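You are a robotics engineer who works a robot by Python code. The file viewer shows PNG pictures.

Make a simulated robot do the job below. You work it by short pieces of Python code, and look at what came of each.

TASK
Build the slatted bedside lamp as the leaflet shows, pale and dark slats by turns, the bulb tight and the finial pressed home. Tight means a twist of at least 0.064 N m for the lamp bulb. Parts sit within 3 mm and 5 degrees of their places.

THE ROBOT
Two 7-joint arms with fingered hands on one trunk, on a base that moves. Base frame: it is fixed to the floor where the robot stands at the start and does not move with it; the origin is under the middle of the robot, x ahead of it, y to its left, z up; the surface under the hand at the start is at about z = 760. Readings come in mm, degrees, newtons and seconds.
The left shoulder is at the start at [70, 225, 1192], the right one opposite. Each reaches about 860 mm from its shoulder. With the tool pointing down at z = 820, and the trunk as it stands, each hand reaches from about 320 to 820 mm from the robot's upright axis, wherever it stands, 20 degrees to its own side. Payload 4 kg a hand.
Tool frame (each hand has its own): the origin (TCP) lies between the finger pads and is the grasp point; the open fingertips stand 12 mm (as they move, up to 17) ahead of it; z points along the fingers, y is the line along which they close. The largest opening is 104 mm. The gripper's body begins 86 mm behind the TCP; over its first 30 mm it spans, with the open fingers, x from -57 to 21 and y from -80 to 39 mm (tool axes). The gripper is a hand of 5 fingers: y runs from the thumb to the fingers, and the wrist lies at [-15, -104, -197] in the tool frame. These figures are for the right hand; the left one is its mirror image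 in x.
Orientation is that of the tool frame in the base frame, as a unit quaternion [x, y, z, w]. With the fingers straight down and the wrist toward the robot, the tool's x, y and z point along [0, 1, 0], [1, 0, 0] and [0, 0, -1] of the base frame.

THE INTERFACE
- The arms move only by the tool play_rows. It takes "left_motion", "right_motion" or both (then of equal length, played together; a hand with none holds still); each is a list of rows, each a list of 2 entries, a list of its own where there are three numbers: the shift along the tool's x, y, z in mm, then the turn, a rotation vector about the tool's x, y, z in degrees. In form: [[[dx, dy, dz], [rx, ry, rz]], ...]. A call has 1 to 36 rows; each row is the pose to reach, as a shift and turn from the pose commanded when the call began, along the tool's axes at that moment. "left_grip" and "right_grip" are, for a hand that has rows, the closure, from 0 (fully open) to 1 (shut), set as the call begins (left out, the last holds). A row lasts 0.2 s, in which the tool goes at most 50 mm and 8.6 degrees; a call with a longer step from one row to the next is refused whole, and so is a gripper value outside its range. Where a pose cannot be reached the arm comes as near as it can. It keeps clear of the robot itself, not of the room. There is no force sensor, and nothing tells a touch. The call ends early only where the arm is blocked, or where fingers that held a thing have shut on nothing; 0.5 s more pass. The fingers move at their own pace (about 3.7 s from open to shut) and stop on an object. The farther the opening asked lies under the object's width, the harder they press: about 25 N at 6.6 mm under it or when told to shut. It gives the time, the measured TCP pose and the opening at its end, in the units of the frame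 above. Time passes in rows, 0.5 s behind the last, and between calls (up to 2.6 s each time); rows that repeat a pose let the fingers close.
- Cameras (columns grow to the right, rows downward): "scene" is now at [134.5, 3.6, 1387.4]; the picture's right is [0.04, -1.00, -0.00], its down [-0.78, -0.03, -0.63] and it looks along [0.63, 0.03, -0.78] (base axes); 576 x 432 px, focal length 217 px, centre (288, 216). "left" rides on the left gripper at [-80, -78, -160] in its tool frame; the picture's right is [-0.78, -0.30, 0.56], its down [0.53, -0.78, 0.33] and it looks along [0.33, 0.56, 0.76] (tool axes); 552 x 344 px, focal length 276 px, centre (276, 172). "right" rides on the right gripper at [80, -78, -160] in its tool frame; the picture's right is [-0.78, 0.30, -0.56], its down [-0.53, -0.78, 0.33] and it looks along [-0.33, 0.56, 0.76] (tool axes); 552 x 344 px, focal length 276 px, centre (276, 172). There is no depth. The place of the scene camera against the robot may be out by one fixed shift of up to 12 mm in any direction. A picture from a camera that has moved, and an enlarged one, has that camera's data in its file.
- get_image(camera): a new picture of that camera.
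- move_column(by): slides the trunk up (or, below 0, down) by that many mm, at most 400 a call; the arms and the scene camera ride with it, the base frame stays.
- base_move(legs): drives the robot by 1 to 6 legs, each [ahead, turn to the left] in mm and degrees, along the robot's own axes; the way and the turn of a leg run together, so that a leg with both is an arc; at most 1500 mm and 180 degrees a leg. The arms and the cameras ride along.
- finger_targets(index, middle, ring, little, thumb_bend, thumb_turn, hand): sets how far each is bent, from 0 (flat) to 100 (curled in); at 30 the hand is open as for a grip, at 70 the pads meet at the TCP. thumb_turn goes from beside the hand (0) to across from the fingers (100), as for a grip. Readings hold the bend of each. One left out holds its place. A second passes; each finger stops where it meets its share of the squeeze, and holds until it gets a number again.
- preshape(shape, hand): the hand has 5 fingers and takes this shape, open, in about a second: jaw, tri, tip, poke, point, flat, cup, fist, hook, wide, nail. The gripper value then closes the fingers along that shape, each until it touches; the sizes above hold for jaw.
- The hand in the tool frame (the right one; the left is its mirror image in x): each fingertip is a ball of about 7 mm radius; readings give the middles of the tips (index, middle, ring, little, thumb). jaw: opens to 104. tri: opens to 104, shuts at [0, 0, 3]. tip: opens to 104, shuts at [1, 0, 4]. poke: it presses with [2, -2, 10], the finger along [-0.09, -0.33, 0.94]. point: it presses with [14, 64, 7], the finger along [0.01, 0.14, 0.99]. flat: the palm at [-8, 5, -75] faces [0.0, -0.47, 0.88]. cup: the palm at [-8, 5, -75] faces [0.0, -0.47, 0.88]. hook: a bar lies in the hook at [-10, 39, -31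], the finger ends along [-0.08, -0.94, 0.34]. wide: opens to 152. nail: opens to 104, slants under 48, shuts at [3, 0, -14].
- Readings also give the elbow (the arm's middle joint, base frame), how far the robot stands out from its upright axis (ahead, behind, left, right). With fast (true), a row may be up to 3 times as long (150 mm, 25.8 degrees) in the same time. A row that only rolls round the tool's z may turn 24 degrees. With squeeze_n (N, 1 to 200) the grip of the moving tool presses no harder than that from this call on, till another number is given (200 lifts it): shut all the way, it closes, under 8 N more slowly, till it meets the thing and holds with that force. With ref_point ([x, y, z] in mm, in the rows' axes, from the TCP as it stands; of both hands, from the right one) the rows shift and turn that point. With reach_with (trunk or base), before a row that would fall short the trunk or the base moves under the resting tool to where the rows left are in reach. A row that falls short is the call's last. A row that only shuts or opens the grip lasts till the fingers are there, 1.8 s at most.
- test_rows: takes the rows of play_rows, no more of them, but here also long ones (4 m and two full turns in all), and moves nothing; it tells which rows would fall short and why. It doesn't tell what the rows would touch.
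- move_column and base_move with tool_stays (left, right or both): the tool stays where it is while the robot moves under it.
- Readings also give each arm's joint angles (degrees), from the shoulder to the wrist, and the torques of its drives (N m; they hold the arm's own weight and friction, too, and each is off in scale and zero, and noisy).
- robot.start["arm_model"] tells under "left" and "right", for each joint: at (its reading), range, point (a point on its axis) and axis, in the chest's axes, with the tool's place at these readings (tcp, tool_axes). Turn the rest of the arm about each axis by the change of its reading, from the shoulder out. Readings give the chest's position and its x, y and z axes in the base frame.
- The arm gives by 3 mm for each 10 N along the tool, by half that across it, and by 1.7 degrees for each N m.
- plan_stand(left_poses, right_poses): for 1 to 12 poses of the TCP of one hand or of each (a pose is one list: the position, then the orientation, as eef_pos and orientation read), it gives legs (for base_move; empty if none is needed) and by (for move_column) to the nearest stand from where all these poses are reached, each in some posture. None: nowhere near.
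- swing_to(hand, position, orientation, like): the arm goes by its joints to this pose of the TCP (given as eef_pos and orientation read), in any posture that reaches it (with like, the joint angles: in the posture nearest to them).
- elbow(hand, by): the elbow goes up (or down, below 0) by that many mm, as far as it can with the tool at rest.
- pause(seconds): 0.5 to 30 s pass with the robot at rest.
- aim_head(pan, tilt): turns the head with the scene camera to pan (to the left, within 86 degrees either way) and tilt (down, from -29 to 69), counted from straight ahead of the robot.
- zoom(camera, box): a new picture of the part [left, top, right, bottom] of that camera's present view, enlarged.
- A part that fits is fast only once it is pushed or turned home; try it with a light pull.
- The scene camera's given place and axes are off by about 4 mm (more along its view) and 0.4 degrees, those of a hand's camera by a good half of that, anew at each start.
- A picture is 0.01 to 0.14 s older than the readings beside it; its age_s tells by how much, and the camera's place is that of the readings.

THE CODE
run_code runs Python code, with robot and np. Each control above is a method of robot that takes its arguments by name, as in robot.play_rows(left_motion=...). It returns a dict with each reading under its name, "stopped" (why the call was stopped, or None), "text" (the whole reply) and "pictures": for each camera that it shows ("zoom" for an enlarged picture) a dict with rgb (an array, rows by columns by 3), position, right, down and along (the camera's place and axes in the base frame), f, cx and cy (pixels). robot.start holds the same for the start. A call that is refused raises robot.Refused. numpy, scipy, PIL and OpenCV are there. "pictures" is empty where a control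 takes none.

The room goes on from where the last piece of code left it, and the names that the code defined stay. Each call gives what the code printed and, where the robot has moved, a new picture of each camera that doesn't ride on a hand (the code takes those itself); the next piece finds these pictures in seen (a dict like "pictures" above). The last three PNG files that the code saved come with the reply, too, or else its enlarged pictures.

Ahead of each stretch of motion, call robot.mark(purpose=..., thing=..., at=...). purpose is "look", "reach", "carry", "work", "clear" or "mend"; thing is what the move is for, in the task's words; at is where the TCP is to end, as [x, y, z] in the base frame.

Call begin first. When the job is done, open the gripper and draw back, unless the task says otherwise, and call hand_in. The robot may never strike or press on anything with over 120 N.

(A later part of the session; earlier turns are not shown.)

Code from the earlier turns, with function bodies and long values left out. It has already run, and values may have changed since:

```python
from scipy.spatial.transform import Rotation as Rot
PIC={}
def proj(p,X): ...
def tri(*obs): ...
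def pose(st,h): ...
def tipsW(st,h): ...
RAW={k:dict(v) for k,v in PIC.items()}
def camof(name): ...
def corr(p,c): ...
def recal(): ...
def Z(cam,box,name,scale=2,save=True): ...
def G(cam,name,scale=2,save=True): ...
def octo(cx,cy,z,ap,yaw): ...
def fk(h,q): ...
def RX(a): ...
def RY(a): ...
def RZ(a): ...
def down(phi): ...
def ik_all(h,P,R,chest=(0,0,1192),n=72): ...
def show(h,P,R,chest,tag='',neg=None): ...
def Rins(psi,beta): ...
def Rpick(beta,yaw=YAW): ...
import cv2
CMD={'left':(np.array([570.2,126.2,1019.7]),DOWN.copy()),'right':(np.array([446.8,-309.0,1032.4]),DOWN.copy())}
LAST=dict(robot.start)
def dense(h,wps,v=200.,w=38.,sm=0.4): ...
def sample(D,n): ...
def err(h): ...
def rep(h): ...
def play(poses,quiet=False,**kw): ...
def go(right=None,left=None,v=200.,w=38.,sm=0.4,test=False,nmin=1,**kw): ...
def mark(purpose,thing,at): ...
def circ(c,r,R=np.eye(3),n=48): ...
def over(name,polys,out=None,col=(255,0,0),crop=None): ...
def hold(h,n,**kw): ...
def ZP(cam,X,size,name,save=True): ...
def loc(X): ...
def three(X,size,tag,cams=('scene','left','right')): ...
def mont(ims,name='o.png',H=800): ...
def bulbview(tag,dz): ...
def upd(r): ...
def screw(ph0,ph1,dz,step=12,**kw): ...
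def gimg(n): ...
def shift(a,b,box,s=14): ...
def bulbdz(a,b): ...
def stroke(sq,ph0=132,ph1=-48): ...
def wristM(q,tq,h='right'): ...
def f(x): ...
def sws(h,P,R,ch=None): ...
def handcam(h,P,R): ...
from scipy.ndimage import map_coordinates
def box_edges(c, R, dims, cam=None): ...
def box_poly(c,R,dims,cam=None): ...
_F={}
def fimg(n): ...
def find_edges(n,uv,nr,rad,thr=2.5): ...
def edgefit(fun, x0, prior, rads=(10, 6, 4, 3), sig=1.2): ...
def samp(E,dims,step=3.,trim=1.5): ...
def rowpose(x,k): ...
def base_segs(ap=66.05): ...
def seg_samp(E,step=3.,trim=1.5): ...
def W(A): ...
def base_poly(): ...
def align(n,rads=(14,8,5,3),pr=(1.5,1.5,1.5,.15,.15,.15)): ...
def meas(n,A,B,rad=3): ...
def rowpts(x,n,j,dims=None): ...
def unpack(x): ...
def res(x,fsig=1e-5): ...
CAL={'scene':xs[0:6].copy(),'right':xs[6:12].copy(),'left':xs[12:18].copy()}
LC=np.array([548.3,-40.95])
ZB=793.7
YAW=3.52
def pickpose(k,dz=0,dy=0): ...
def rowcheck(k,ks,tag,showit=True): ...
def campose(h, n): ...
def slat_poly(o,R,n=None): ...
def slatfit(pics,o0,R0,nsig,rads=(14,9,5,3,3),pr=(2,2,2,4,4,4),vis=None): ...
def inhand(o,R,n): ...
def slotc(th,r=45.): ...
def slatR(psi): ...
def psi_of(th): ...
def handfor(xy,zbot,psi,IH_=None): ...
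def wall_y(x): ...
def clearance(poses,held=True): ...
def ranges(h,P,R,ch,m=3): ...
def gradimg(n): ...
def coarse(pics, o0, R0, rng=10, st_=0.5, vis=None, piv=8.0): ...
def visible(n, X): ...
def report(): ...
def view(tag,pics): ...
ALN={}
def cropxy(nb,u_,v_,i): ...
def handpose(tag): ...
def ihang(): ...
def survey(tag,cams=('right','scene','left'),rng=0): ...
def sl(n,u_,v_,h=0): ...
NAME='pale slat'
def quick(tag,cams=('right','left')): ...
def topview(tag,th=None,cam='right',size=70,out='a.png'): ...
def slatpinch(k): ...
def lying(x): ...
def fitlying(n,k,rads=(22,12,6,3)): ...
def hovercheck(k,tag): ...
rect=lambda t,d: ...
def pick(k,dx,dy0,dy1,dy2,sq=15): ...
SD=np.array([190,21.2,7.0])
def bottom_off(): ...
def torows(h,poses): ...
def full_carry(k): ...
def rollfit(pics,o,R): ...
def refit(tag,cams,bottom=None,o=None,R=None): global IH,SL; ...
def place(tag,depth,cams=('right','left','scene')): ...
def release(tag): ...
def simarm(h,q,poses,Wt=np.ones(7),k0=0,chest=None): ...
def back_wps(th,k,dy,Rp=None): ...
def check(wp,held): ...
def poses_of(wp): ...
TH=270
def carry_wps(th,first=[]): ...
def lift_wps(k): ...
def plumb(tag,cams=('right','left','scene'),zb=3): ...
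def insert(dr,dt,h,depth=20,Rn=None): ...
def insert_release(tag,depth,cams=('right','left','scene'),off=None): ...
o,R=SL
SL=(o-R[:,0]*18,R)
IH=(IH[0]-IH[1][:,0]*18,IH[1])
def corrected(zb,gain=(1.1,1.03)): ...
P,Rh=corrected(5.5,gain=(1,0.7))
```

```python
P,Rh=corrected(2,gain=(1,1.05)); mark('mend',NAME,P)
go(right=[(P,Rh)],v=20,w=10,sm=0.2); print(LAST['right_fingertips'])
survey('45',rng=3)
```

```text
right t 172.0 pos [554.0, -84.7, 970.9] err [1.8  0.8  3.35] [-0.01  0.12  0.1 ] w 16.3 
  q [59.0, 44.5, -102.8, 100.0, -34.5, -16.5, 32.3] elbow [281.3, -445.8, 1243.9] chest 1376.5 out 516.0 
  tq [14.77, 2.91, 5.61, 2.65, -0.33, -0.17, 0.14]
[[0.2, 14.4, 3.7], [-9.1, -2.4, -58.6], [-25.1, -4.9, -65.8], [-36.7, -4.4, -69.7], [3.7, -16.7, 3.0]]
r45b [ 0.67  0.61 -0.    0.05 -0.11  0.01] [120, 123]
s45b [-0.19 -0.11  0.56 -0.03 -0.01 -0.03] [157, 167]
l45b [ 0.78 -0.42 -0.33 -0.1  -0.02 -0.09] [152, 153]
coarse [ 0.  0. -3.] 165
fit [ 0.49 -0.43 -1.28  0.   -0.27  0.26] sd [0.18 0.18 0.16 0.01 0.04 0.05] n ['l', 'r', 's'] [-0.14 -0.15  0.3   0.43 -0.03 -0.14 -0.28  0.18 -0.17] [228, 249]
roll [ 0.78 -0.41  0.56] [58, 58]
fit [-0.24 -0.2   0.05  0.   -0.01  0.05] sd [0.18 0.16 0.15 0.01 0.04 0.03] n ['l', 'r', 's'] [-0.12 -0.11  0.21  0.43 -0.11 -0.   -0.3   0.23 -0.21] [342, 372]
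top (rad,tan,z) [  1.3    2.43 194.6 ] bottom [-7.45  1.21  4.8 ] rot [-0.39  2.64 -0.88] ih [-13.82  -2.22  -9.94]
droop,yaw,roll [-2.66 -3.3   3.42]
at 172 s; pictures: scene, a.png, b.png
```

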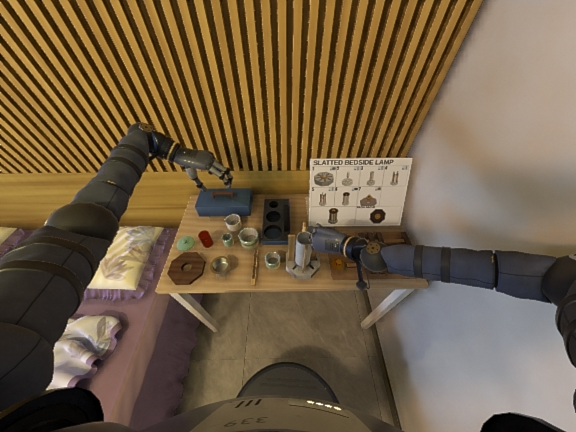

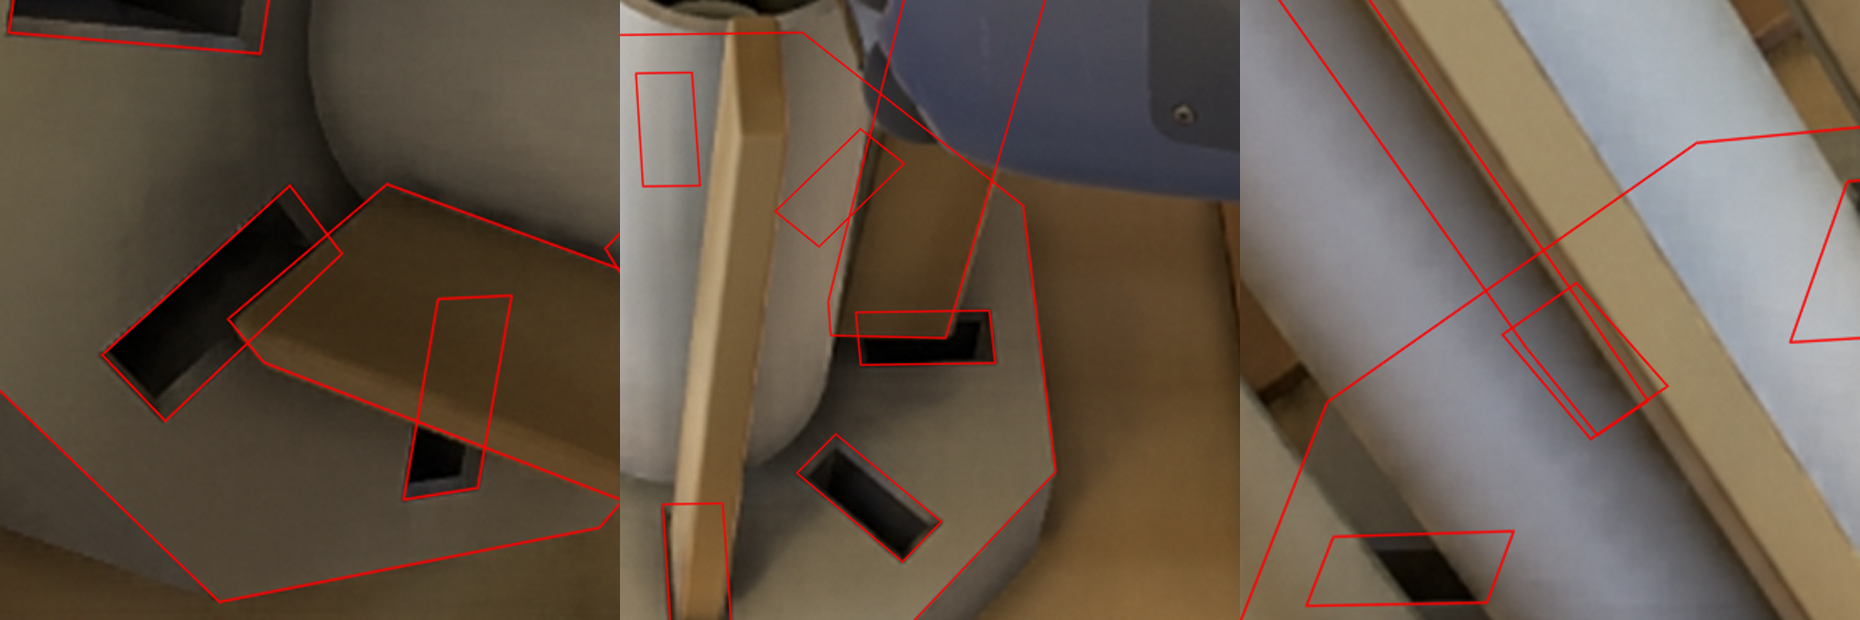

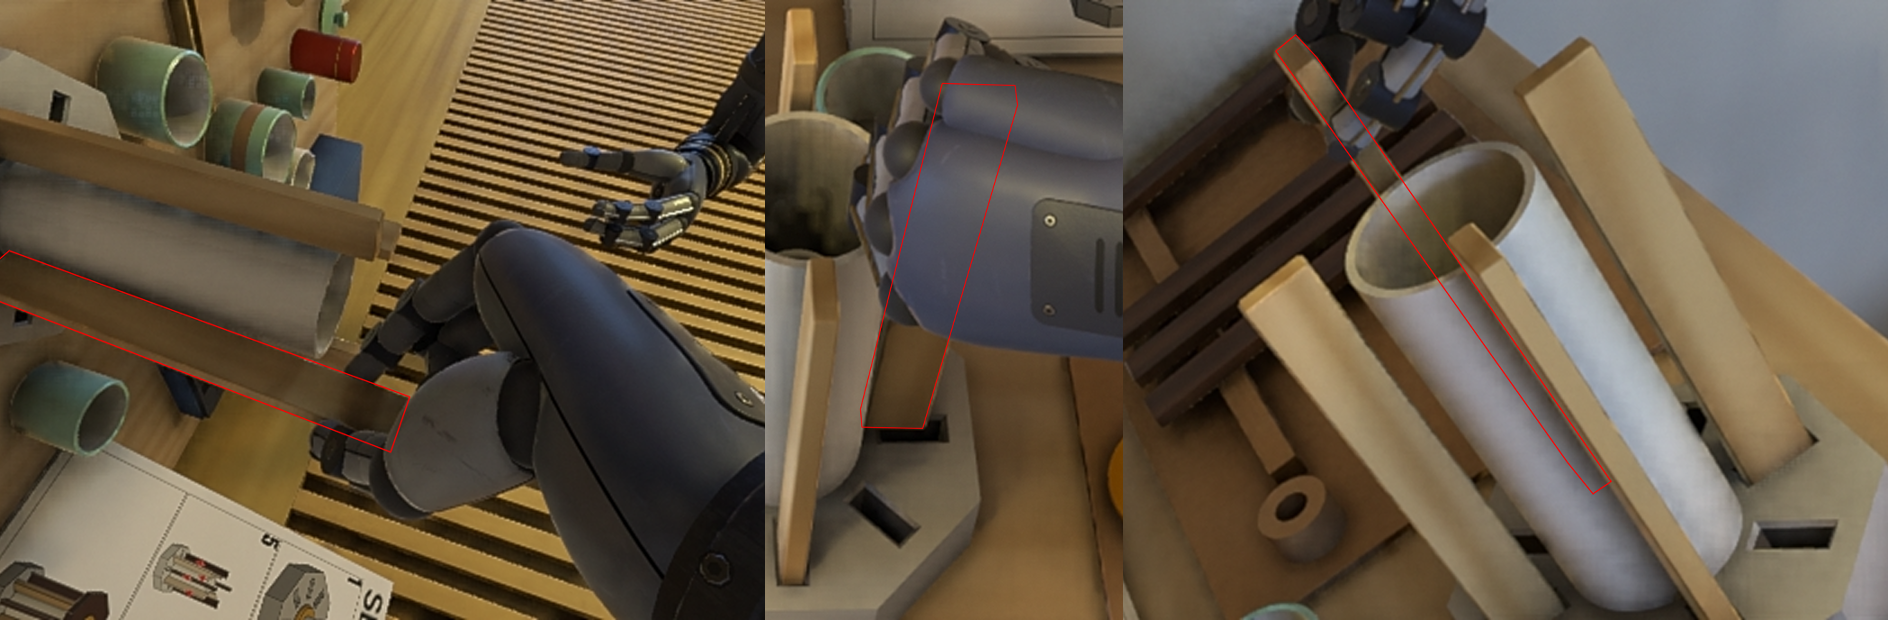

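```python
P,Rh=corrected(3,gain=(1,0.7)); mark('mend',NAME,P)
go(right=[(P,Rh)],v=20,w=10,sm=0.2,nmin=4,right_grip=1.0,squeeze_n=9); print(LAST['right_fingertips'])
survey('46',rng=5)
```

```text
right t 173.2 pos [550.2, -84.8, 966.4] err [0.32 0.5  0.5 ] [ 0.16  0.18 -0.13] w 17.1 
  q [60.4, 44.2, -105.0, 100.4, -33.4, -17.5, 30.6] elbow [285.8, -442.6, 1248.4] chest 1376.5 out 515.0 
  tq [14.74, 2.97, 5.82, 2.44, -0.41, -0.21, 0.12]
[[-0.3, 14.8, 4.1], [-9.1, -2.4, -58.6], [-25.1, -4.9, -65.8], [-36.7, -4.4, -69.7], [3.7, -16.7, 3.0]]
r46b [ 0.43  0.31 -0.86  0.08 -0.02  0.09] [125, 127]
s46b [-0.57  0.25  0.8  -0.    0.03 -0.02] [152, 161]
l46b [ 0.69 -0.41 -0.23 -0.1  -0.   -0.11] [153, 153]
coarse [ 0.  0. -2.] 153
fit [ 0.95 -2.8  -0.35  0.    0.28  0.84] sd [0.17 0.17 0.17 0.01 0.07 0.05] n ['l', 'r', 's'] [ 0.2  -0.11  0.21 -0.2   0.17 -0.22 -0.   -0.03  0.01] [161, 211]
fit [-0.21 -0.85 -0.15  0.   -0.15  0.31] sd [0.18 0.16 0.17 0.01 0.08 0.03] n ['l', 'r', 's'] [ 0.12 -0.12  0.22 -0.12  0.03 -0.2  -0.    0.1  -0.02] [199, 283]
top (rad,tan,z) [ -2.59  -1.85 189.61] bottom [-8.2  -1.59 -0.3 ] rot [ 0.08  1.69 -0.13] ih [-13.82   1.18  -9.11]
droop,yaw,roll [-2.48 -4.14  3.43]
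at 173 s; pictures: scene, a.png, b.png
```

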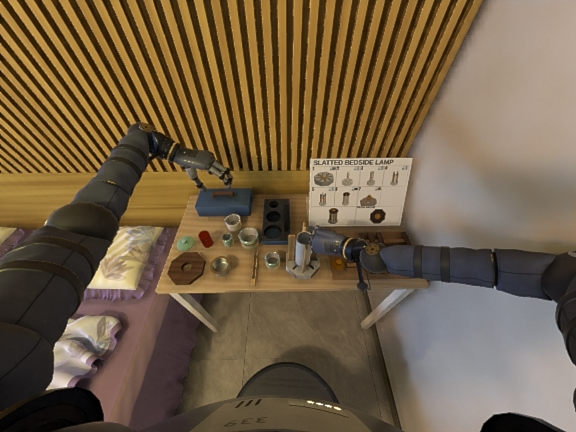

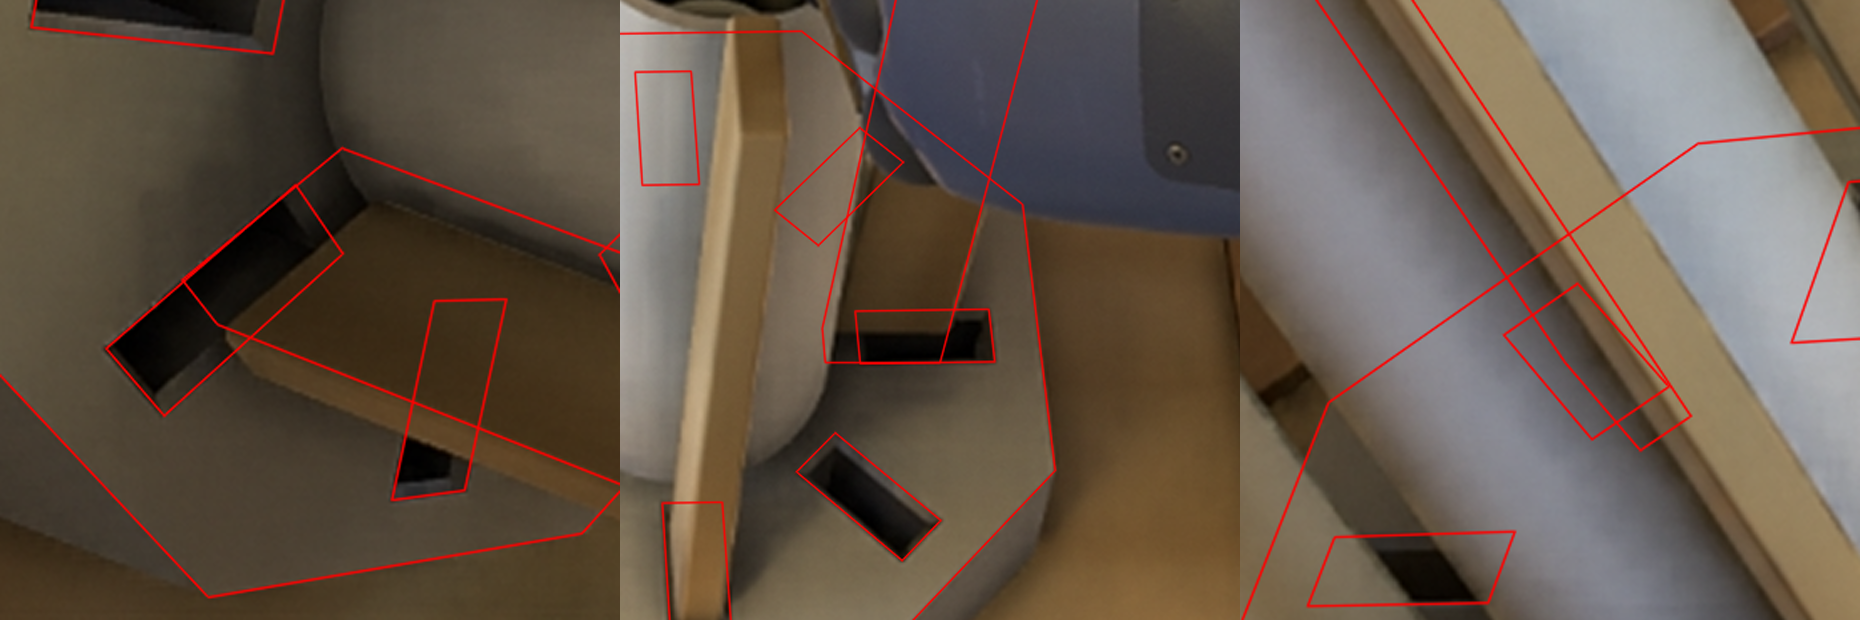

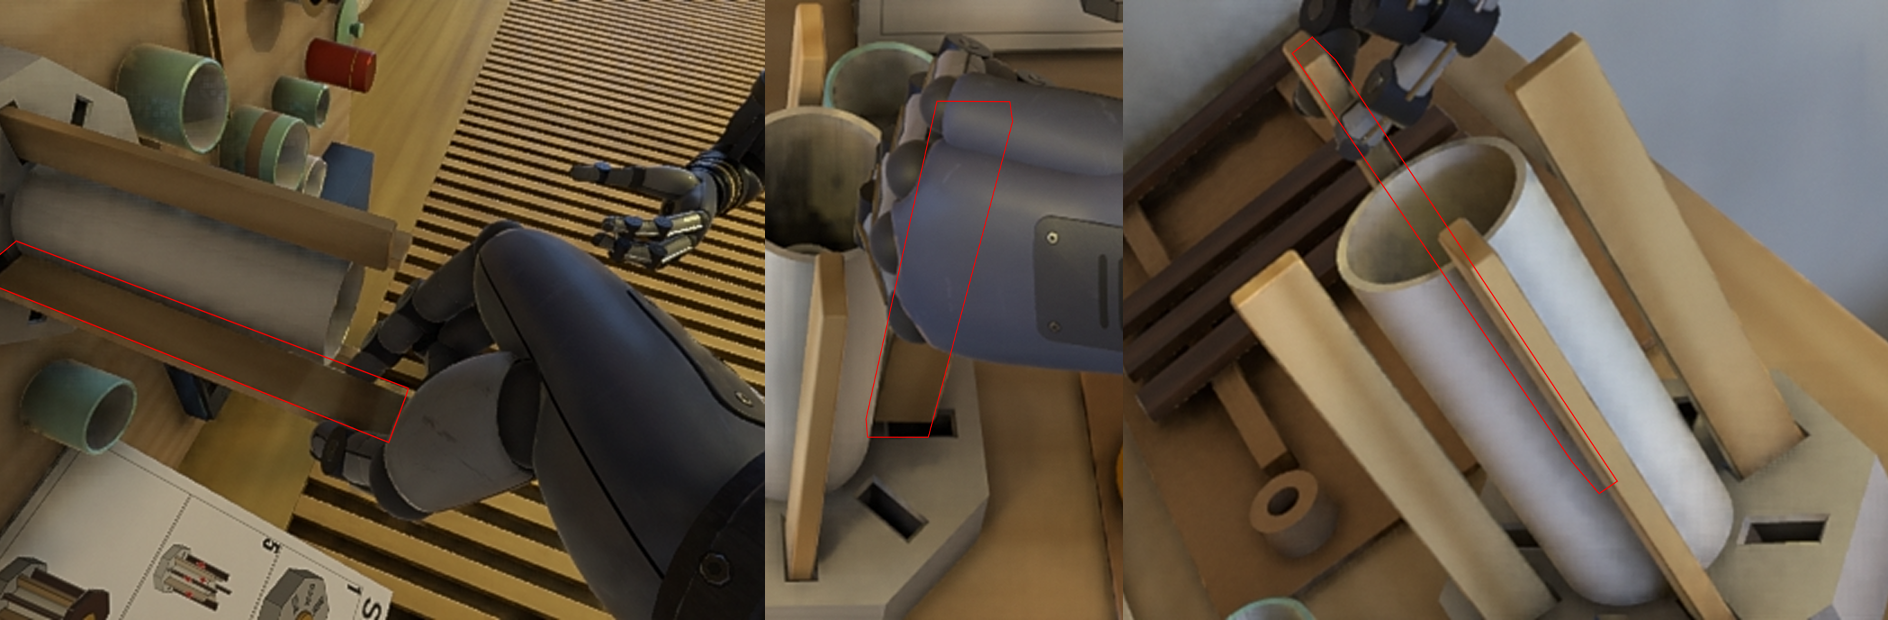

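```python
for h in (0,1,2,3,4): print(h,'r',sl(*cropxy('r46b',367,205,0),h)[:2],sl(*cropxy('r46b',226,334,0),h)[:2],'s',sl(*cropxy('s46b',838,332,1),h)[:2],sl(*cropxy('s46b',946,333,1),h)[:2])
o=np.r_[slotc(TH),ZB]+RZ(TH+YAW)@[1.5,-0.3,191.5]; b=np.r_[slotc(TH),ZB]+RZ(TH+YAW)@[-6.5,3.8,1.5]; d=(b-o)/np.linalg.norm(b-o)
R=Rot.align_vectors([d],[[0,0,-1]])[0].as_matrix()@slatR(psi_of(TH))
refit('46','rsl',o=o,R=R); print(ihang())
```

```text
0 r [-17.68   2.67] [2.58 2.93] s [-15.95   1.15] [3.99 0.63]
1 r [-17.12   1.72] [3.03 1.99] s [-16.08   0.62] [3.83 0.09]
2 r [-16.57   0.78] [3.48 1.04] s [-16.2    0.08] [ 3.68 -0.44]
3 r [-16.01  -0.16] [3.93 0.1 ] s [-16.33  -0.45] [ 3.53 -0.98]
4 r [-15.46  -1.11] [ 4.38 -0.85] s [-16.45  -0.99] [ 3.38 -1.51]
fit [-0.64 -0.92  0.92 -0.    0.1   0.12] sd [0.17 0.17 0.16 0.01 0.04 0.04] n ['l', 'r', 's'] [-0.12  0.01 -0.    0.33 -0.17  0.11 -0.22  0.17 -0.11] [216, 250]
roll [ 0.27 -0.5   0.3 ] [58, 58]
fit [ 0.01  0.06  0.17 -0.    0.11 -0.03] sd [0.17 0.16 0.16 0.01 0.04 0.03] n ['l', 'r', 's'] [-0.02  0.01 -0.03  0.3  -0.18  0.18 -0.29  0.17 -0.15] [331, 361]
top (rad,tan,z) [  0.67  -1.41 192.14] bottom [-7.02  3.39  2.36] rot [ 1.44  2.32 -0.28] ih [-15.97  -2.2  -10.18]
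[-1.07 -4.69  3.67]
at 173 s; pictures: a.png, b.png
```

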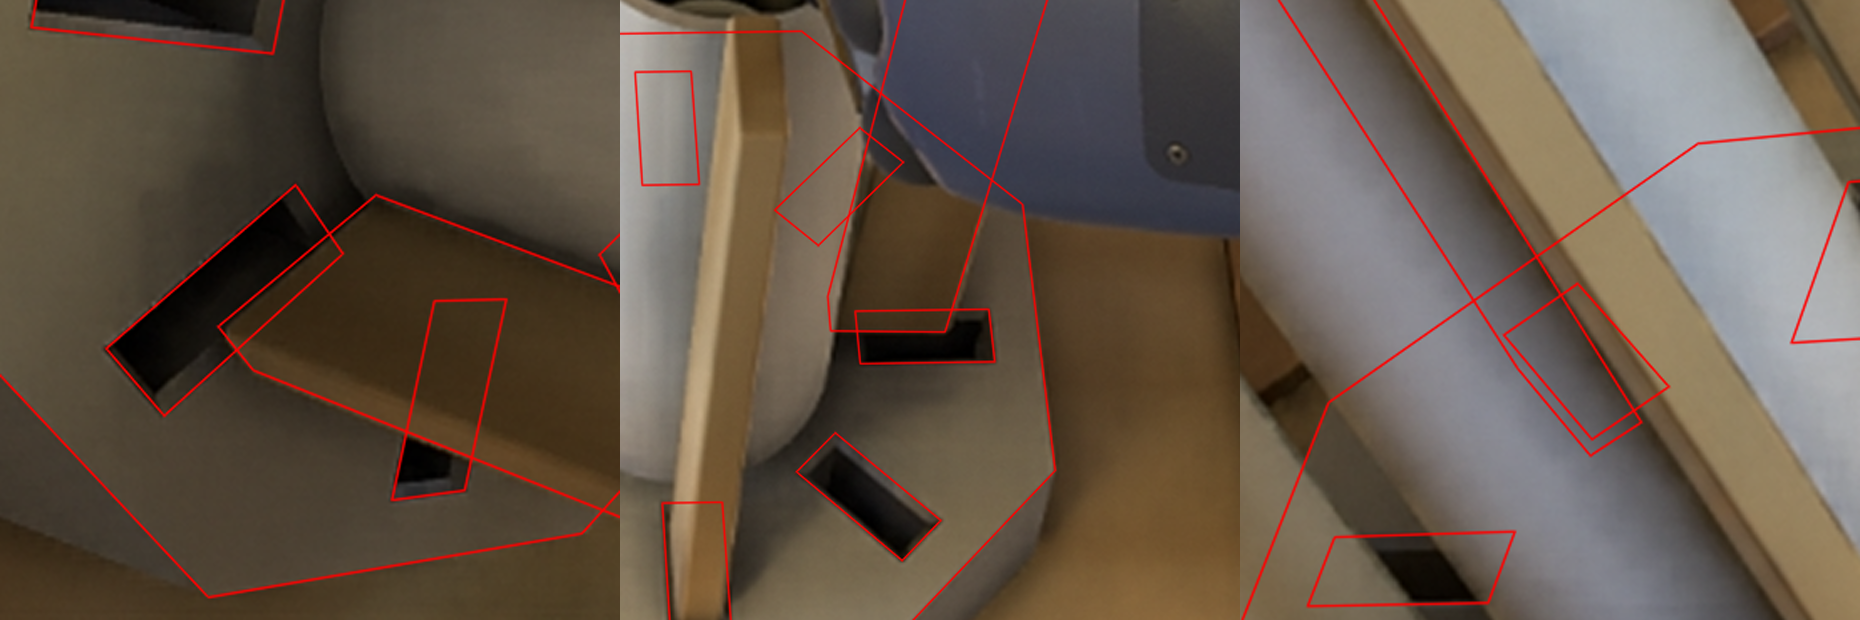

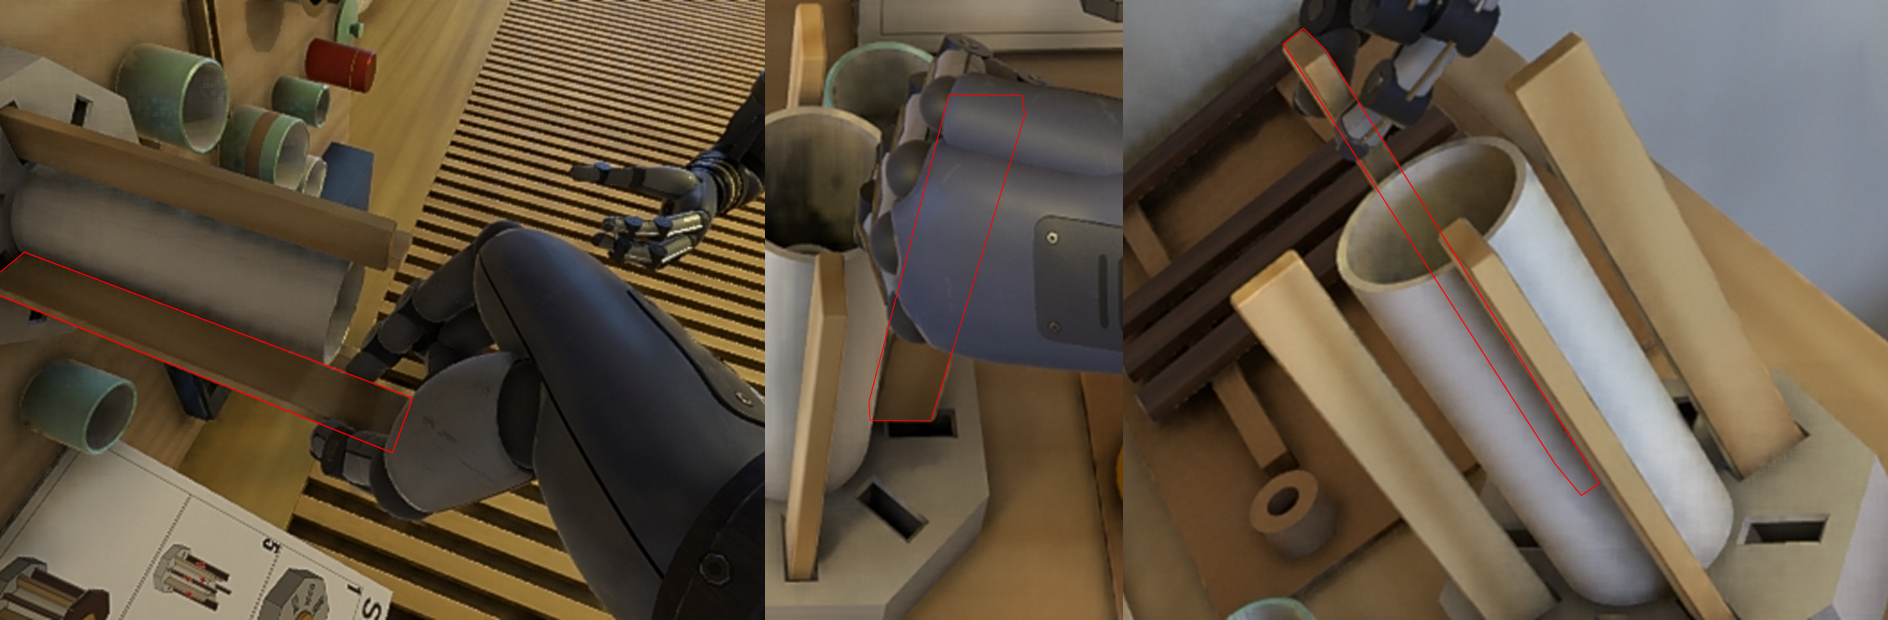

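```python
P,Rh=corrected(2.8,gain=(0.1,1.1)); mark('mend',NAME,P)
go(right=[(P,Rh)],v=20,w=10,sm=0.2); print(LAST['right_fingertips'])
def survey(tag,cams=('right','scene','left'),rng=0):
    p,Rh=CMD['right']; o=p+Rh@IH[0]; R=Rh@IH[1]; mid=o+R[:,0]*110; cs=''
    for c in cams:
        n=c[0]+tag
        if ZP(c,mid,260 if c=='right' else 215,n,False) is None: continue
        nb=n+'b'; ZP(c,[*LC,ZB+5],135,nb,False)
        x_,q=align(nb,rads=(20,12,6,3)); print(nb,x_,[int(a) for a in q])
        if q[0]>=60: ALN[c]=x_
        elif c in ALN and c!='right': x_=ALN[c]; PIC[nb]=corr(corr(RAW[nb],CAL[c]),x_)
        PIC[n]=corr(PIC[n],x_); cs+=c[0]
    p,Rh=handpose(tag); o,R=p+Rh@IH[0],Rh@IH[1]
    if rng: o,R=coarse([c+tag for c in cs]+[c+tag+'b' for c in cs],o,R,rng,st_=0.25,vis=visible,piv=(np.array([1.5,0,3.5])-IH[0])@IH[1][:,0])
    refit(tag,cs,o=o,R=R); print('droop,yaw,roll',ihang())
survey('47',rng=4)
```

```text
right t 174.2 pos [549.3, -84.6, 967.8] err [-1.44  0.78  1.28] [ 0.1  -0.07 -0.15] w 17.1 
  q [64.3, 43.3, -109.4, 101.1, -29.4, -19.6, 27.9] elbow [293.6, -436.7, 1261.1] chest 1376.4 out 513.0 
  tq [14.49, 3.08, 6.02, 2.28, -0.54, -0.22, 0.14]
[[-0.3, 14.8, 4.1], [-9.1, -2.4, -58.6], [-25.1, -4.9, -65.8], [-36.7, -4.4, -69.7], [2.8, -17.1, 3.6]]
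r47b [ 0.32  0.4  -0.89  0.04 -0.12  0.02] [108, 112]
s47b [-0.3  -0.14  0.96 -0.03  0.   -0.03] [151, 158]
l47b [ 0.8  -0.3  -0.38 -0.09 -0.03 -0.09] [152, 153]
coarse [ 0.   -2.75  0.75] 227
fit [-0.57 -0.36 -0.4   0.    0.15  0.24] sd [0.19 0.19 0.16 0.01 0.05 0.06] n ['l', 'r', 's'] [-0.05 -0.08  0.15 -0.43  0.33 -0.46  0.48 -0.25  0.31] [188, 235]
roll [ 1.37  1.19 -0.81] [54, 60]
fit [-0.11 -0.02  0.06 -0.   -0.02  0.01] sd [0.18 0.17 0.16 0.01 0.04 0.04] n ['l', 'r', 's'] [-0.03 -0.05  0.1  -0.56  0.38 -0.45  0.59 -0.33  0.35] [268, 352]
top (rad,tan,z) [ -0.78  -0.75 193.98] bottom [ 3.33 -4.58  4.06] rot [-1.14 -1.25 -1.3 ] ih [-17.36  -1.67  -9.33]
droop,yaw,roll [-3.76 -3.85  4.84]
at 174 s; pictures: scene, a.png, b.png
```

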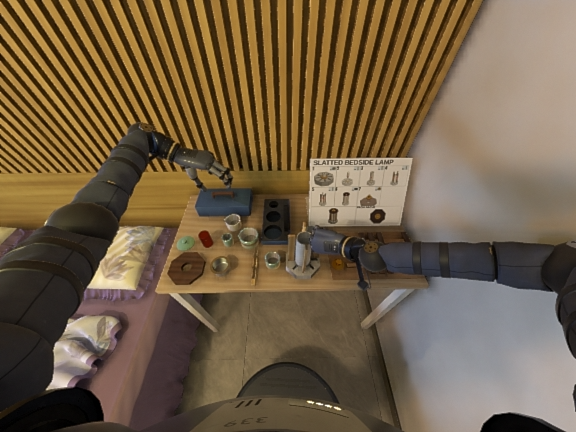

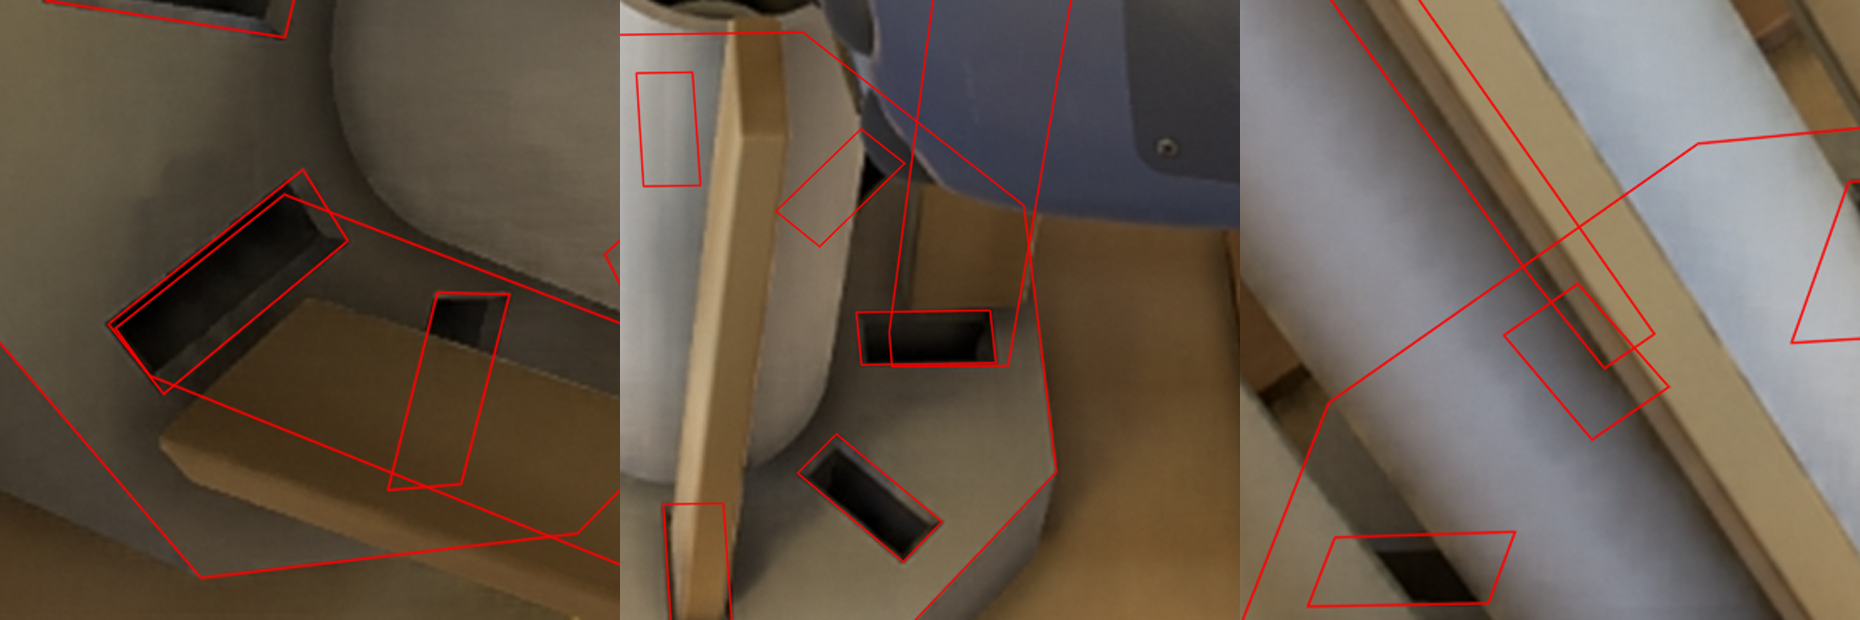

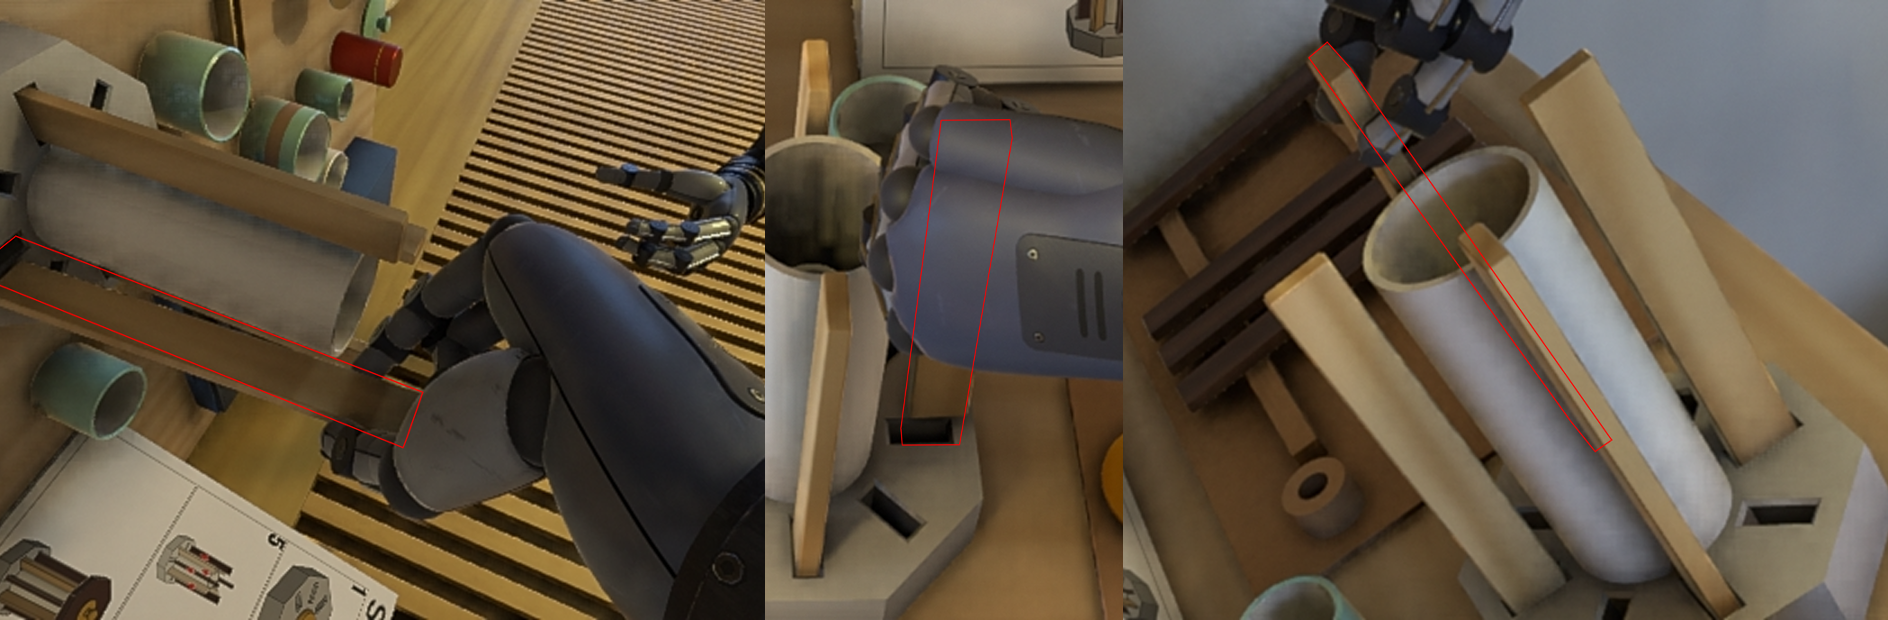

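```python
def chroma(n):
    a=cv2.GaussianBlur(np.asarray(RAW[n]['rgb']).astype(np.float32),(0,0),1.0); return (a[...,0]-a[...,1])/(a[...,0]+a[...,1]+20)
def coarse(pics,o0,R0,rng=10,st_=0.5,vis=None,piv=8.):
    a=np.arange(-rng,rng+.01,st_); g=np.array([(0,i,j) for i in a for j in a]); Rs=R0@Rot.from_rotvec(np.radians(g)).as_matrix(); c=o0+R0[:,0]*piv; sc=np.zeros(len(g))
    for n in pics:
        A,B=samp(box_edges(o0+R0@[95,0,0],R0,SD,PIC[n]['position']),SD,3); A=A*SD/2+[95-piv,0,0]; B=B*SD/2+[95-piv,0,0]
        if vis is not None:
            m=vis(n,c+A@R0.T); A=A[m];B=B[m]
        if not len(A): continue
        C=A*[1,0,0]; C[:,0]=np.clip(C[:,0],6-piv,184-piv); s=PIC[n]['scale']
        P=lambda X:proj(n,c+np.einsum('kij,nj->kni',Rs,X))
        uv=P(A); d=P(B)-uv; d/=np.linalg.norm(d,axis=2)[...,None]; nr=np.stack([-d[...,1],d[...,0]],-1); nr*=np.sign(((P(C)-uv)*nr).sum(-1))[...,None]
        k=1.5*PIC[n]['f']/((c-PIC[n]['position'])@PIC[n]['along']); im=chroma(n); uv=uv/s-0.5
        f=lambda X:map_coordinates(im,[X[...,1],X[...,0]],order=1,mode='nearest')
        ins=(uv[...,0]>0)&(uv[...,1]>0)&(uv[...,0]<im.shape[1])&(uv[...,1]<im.shape[0])
        sc+=(np.tanh((f(uv+k*nr)-f(uv-k*nr))/0.08)*ins).sum(1)
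    k=sc.argmax(); print('coarse',g[k],round(sc[k])); return c-Rs[k][:,0]*piv,Rs[k]
def research(tag,cs,rng):
    p,Rh=handpose(tag); o,R=p+Rh@IH[0],Rh@IH[1]
    o,R=coarse([c+tag for c in cs]+[c+tag+'b' for c in cs],o,R,rng,st_=0.25,vis=visible,piv=(np.array([1.5,0,3.5])-IH[0])@IH[1][:,0]); refit(tag,cs,o=o,R=R); print(ihang())
IH=(np.array([-16,-2.2,-10.2]),IH[1]@RX(-1.2))
research('47','rsl',6)
```

```text
coarse [0.   4.5  1.25] 136
fit [ 3.03  0.51 -2.28 -0.   -0.29 -0.42] sd [0.2  0.2  0.17 0.01 0.05 0.06] n ['l', 'r', 's'] [ 0.08  0.04 -0.09 -0.1   0.06  0.05  0.04 -0.1   0.  ] [214, 268]
roll [-0.91  0.25 -0.04] [37, 39]
fit [-0.02  0.06 -0.03 -0.   -0.02 -0.03] sd [0.19 0.18 0.16 0.01 0.05 0.04] n ['l', 'r', 's'] [ 0.04  0.05 -0.1  -0.16  0.06  0.05  0.11 -0.11  0.05] [309, 357]
top (rad,tan,z) [  0.11  -1.42 190.46] bottom [6.91 8.64 0.84] rot [ 3.02 -2.07  0.88] ih [-13.94  -2.2   -8.03]
[ 0.38 -2.77  2.95]
at 174 s; pictures: a.png, b.png
```

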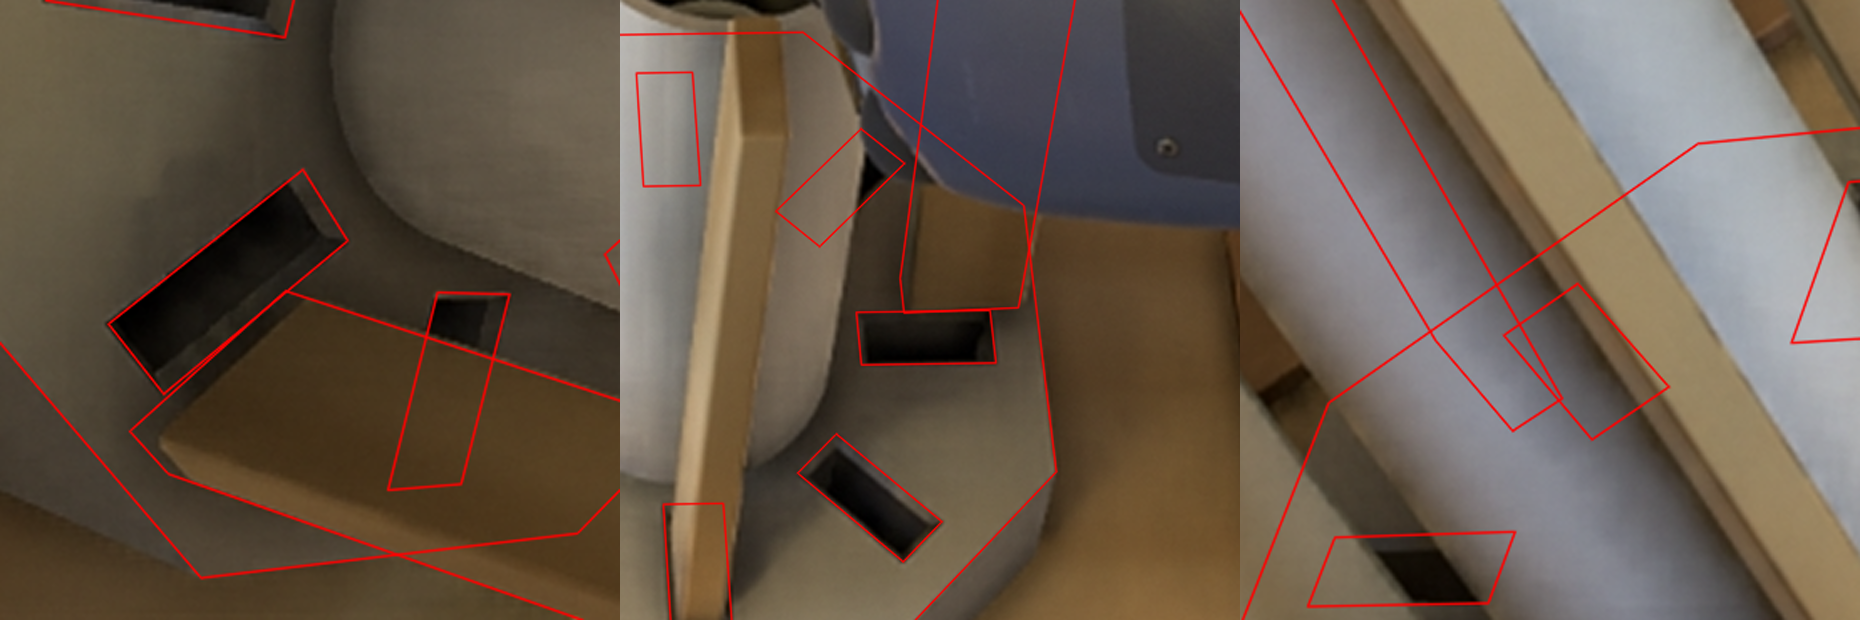

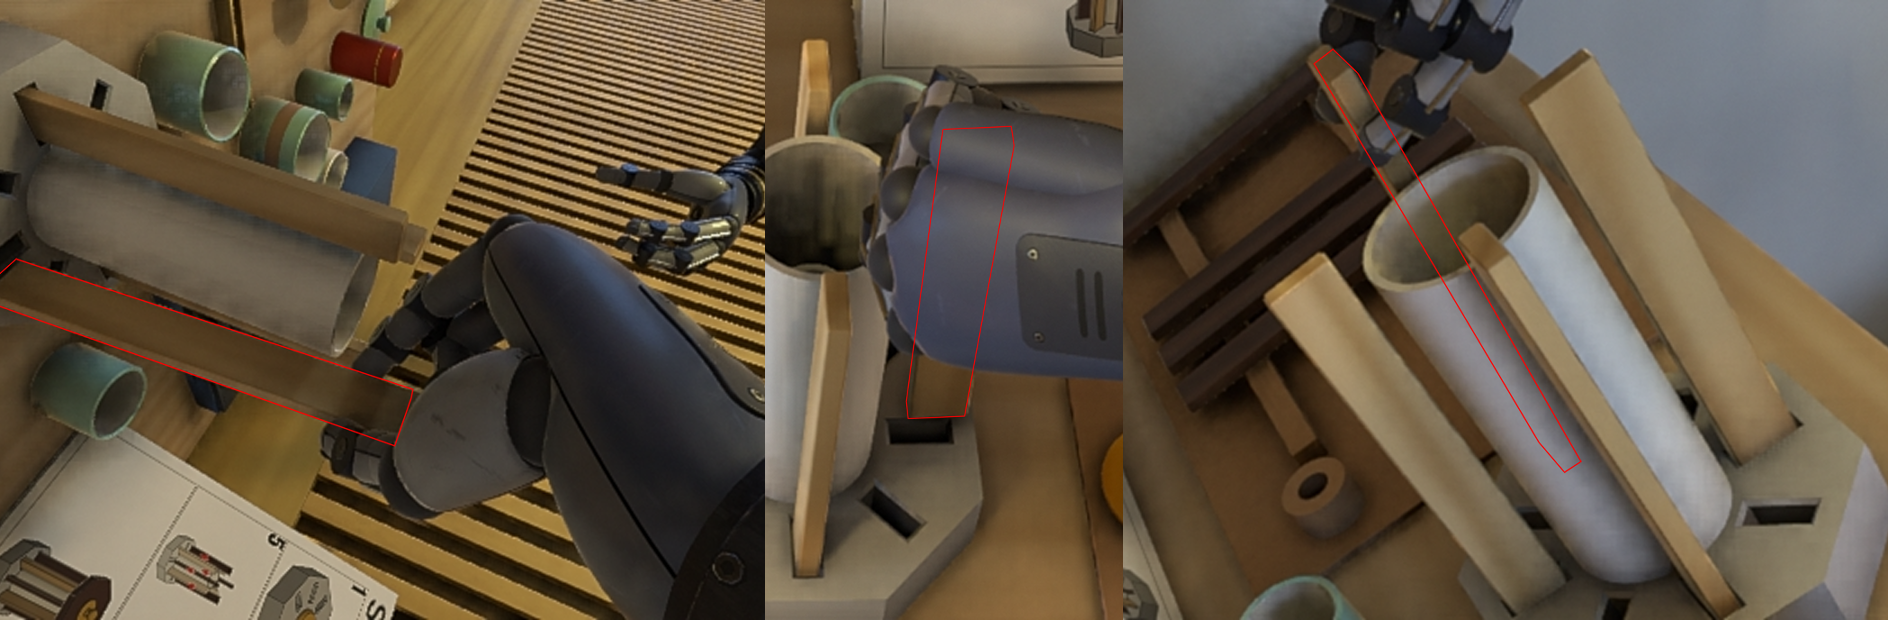

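```python
FMODE=['lum']
def fimg(n):
    k=(id(RAW[n]['rgb']),FMODE[0])
    if k not in _F:
        g=cv2.GaussianBlur(np.sqrt(np.asarray(RAW[n]['rgb']).astype(np.float32))*16,(0,0),0.7)
        if FMODE[0]=='chroma':
            a=cv2.GaussianBlur(np.asarray(RAW[n]['rgb']).astype(np.float32),(0,0),0.8)
            g=np.stack([0.3*g.mean(2),300*(a[...,0]-a[...,1])/(a[...,0]+a[...,1]+20),100*(a[...,0]-a[...,2])/(a[...,0]+a[...,2]+20)],-1)
        _F[k]=(RAW[n]['rgb'],g)
    return _F[k][1]
def refit(tag,cams,bottom=None,o=None,R=None):
    global IH,SL
    pics=[c+tag for c in cams]; p,Rh=handpose(tag); ns=dict(r=0.2,s=0.2,l=0.2); pr=(.5,1,1,.01,4,4)
    FMODE[0]='chroma'
    try:
        o,R=slatfit(pics,o,R,ns,rads=(8,5,3),vis=visible,pr=pr)
        R=R@RX(rollfit([n+'b' for n in pics],o,R))
        o,R=slatfit(pics+[n+'b' for n in pics],o,R,ns,rads=(6,3,3),vis=visible,pr=pr)
    finally: FMODE[0]='lum'
    IH=(Rh.T@(o-p),Rh.T@R); SL=(o,R); report(); view(tag,pics)
IH=(np.array([-16,-2.2,-10.2]),IH[1]); research('47','rsl',3)
```

```text
coarse [ 0.   -0.25  0.25] 152
fit [-0.62  0.27 -0.98 -0.   -0.61  0.06] sd [0.25 0.24 0.21 0.01 0.1  0.08] n ['l', 'r', 's'] [ 0.12 -0.09  0.18 -0.04  0.13 -0.05 -0.05 -0.05 -0.03] [177, 218]
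roll [-1.97 -1.02 -0.02] [57, 60]
fit [-0.06 -0.16 -0.12 -0.    0.06  0.11] sd [0.23 0.22 0.22 0.01 0.1  0.06] n ['l', 'r', 's'] [ 0.26 -0.14  0.3  -0.08  0.16 -0.18 -0.18 -0.01 -0.11] [256, 328]
top (rad,tan,z) [ -0.13  -1.02 194.08] bottom [8.07 6.41 4.41] rot [ 2.18 -2.53  2.83] ih [-17.23  -2.3   -9.62]
[-0.44 -2.4   0.94]
at 174 s; pictures: a.png, b.png
```

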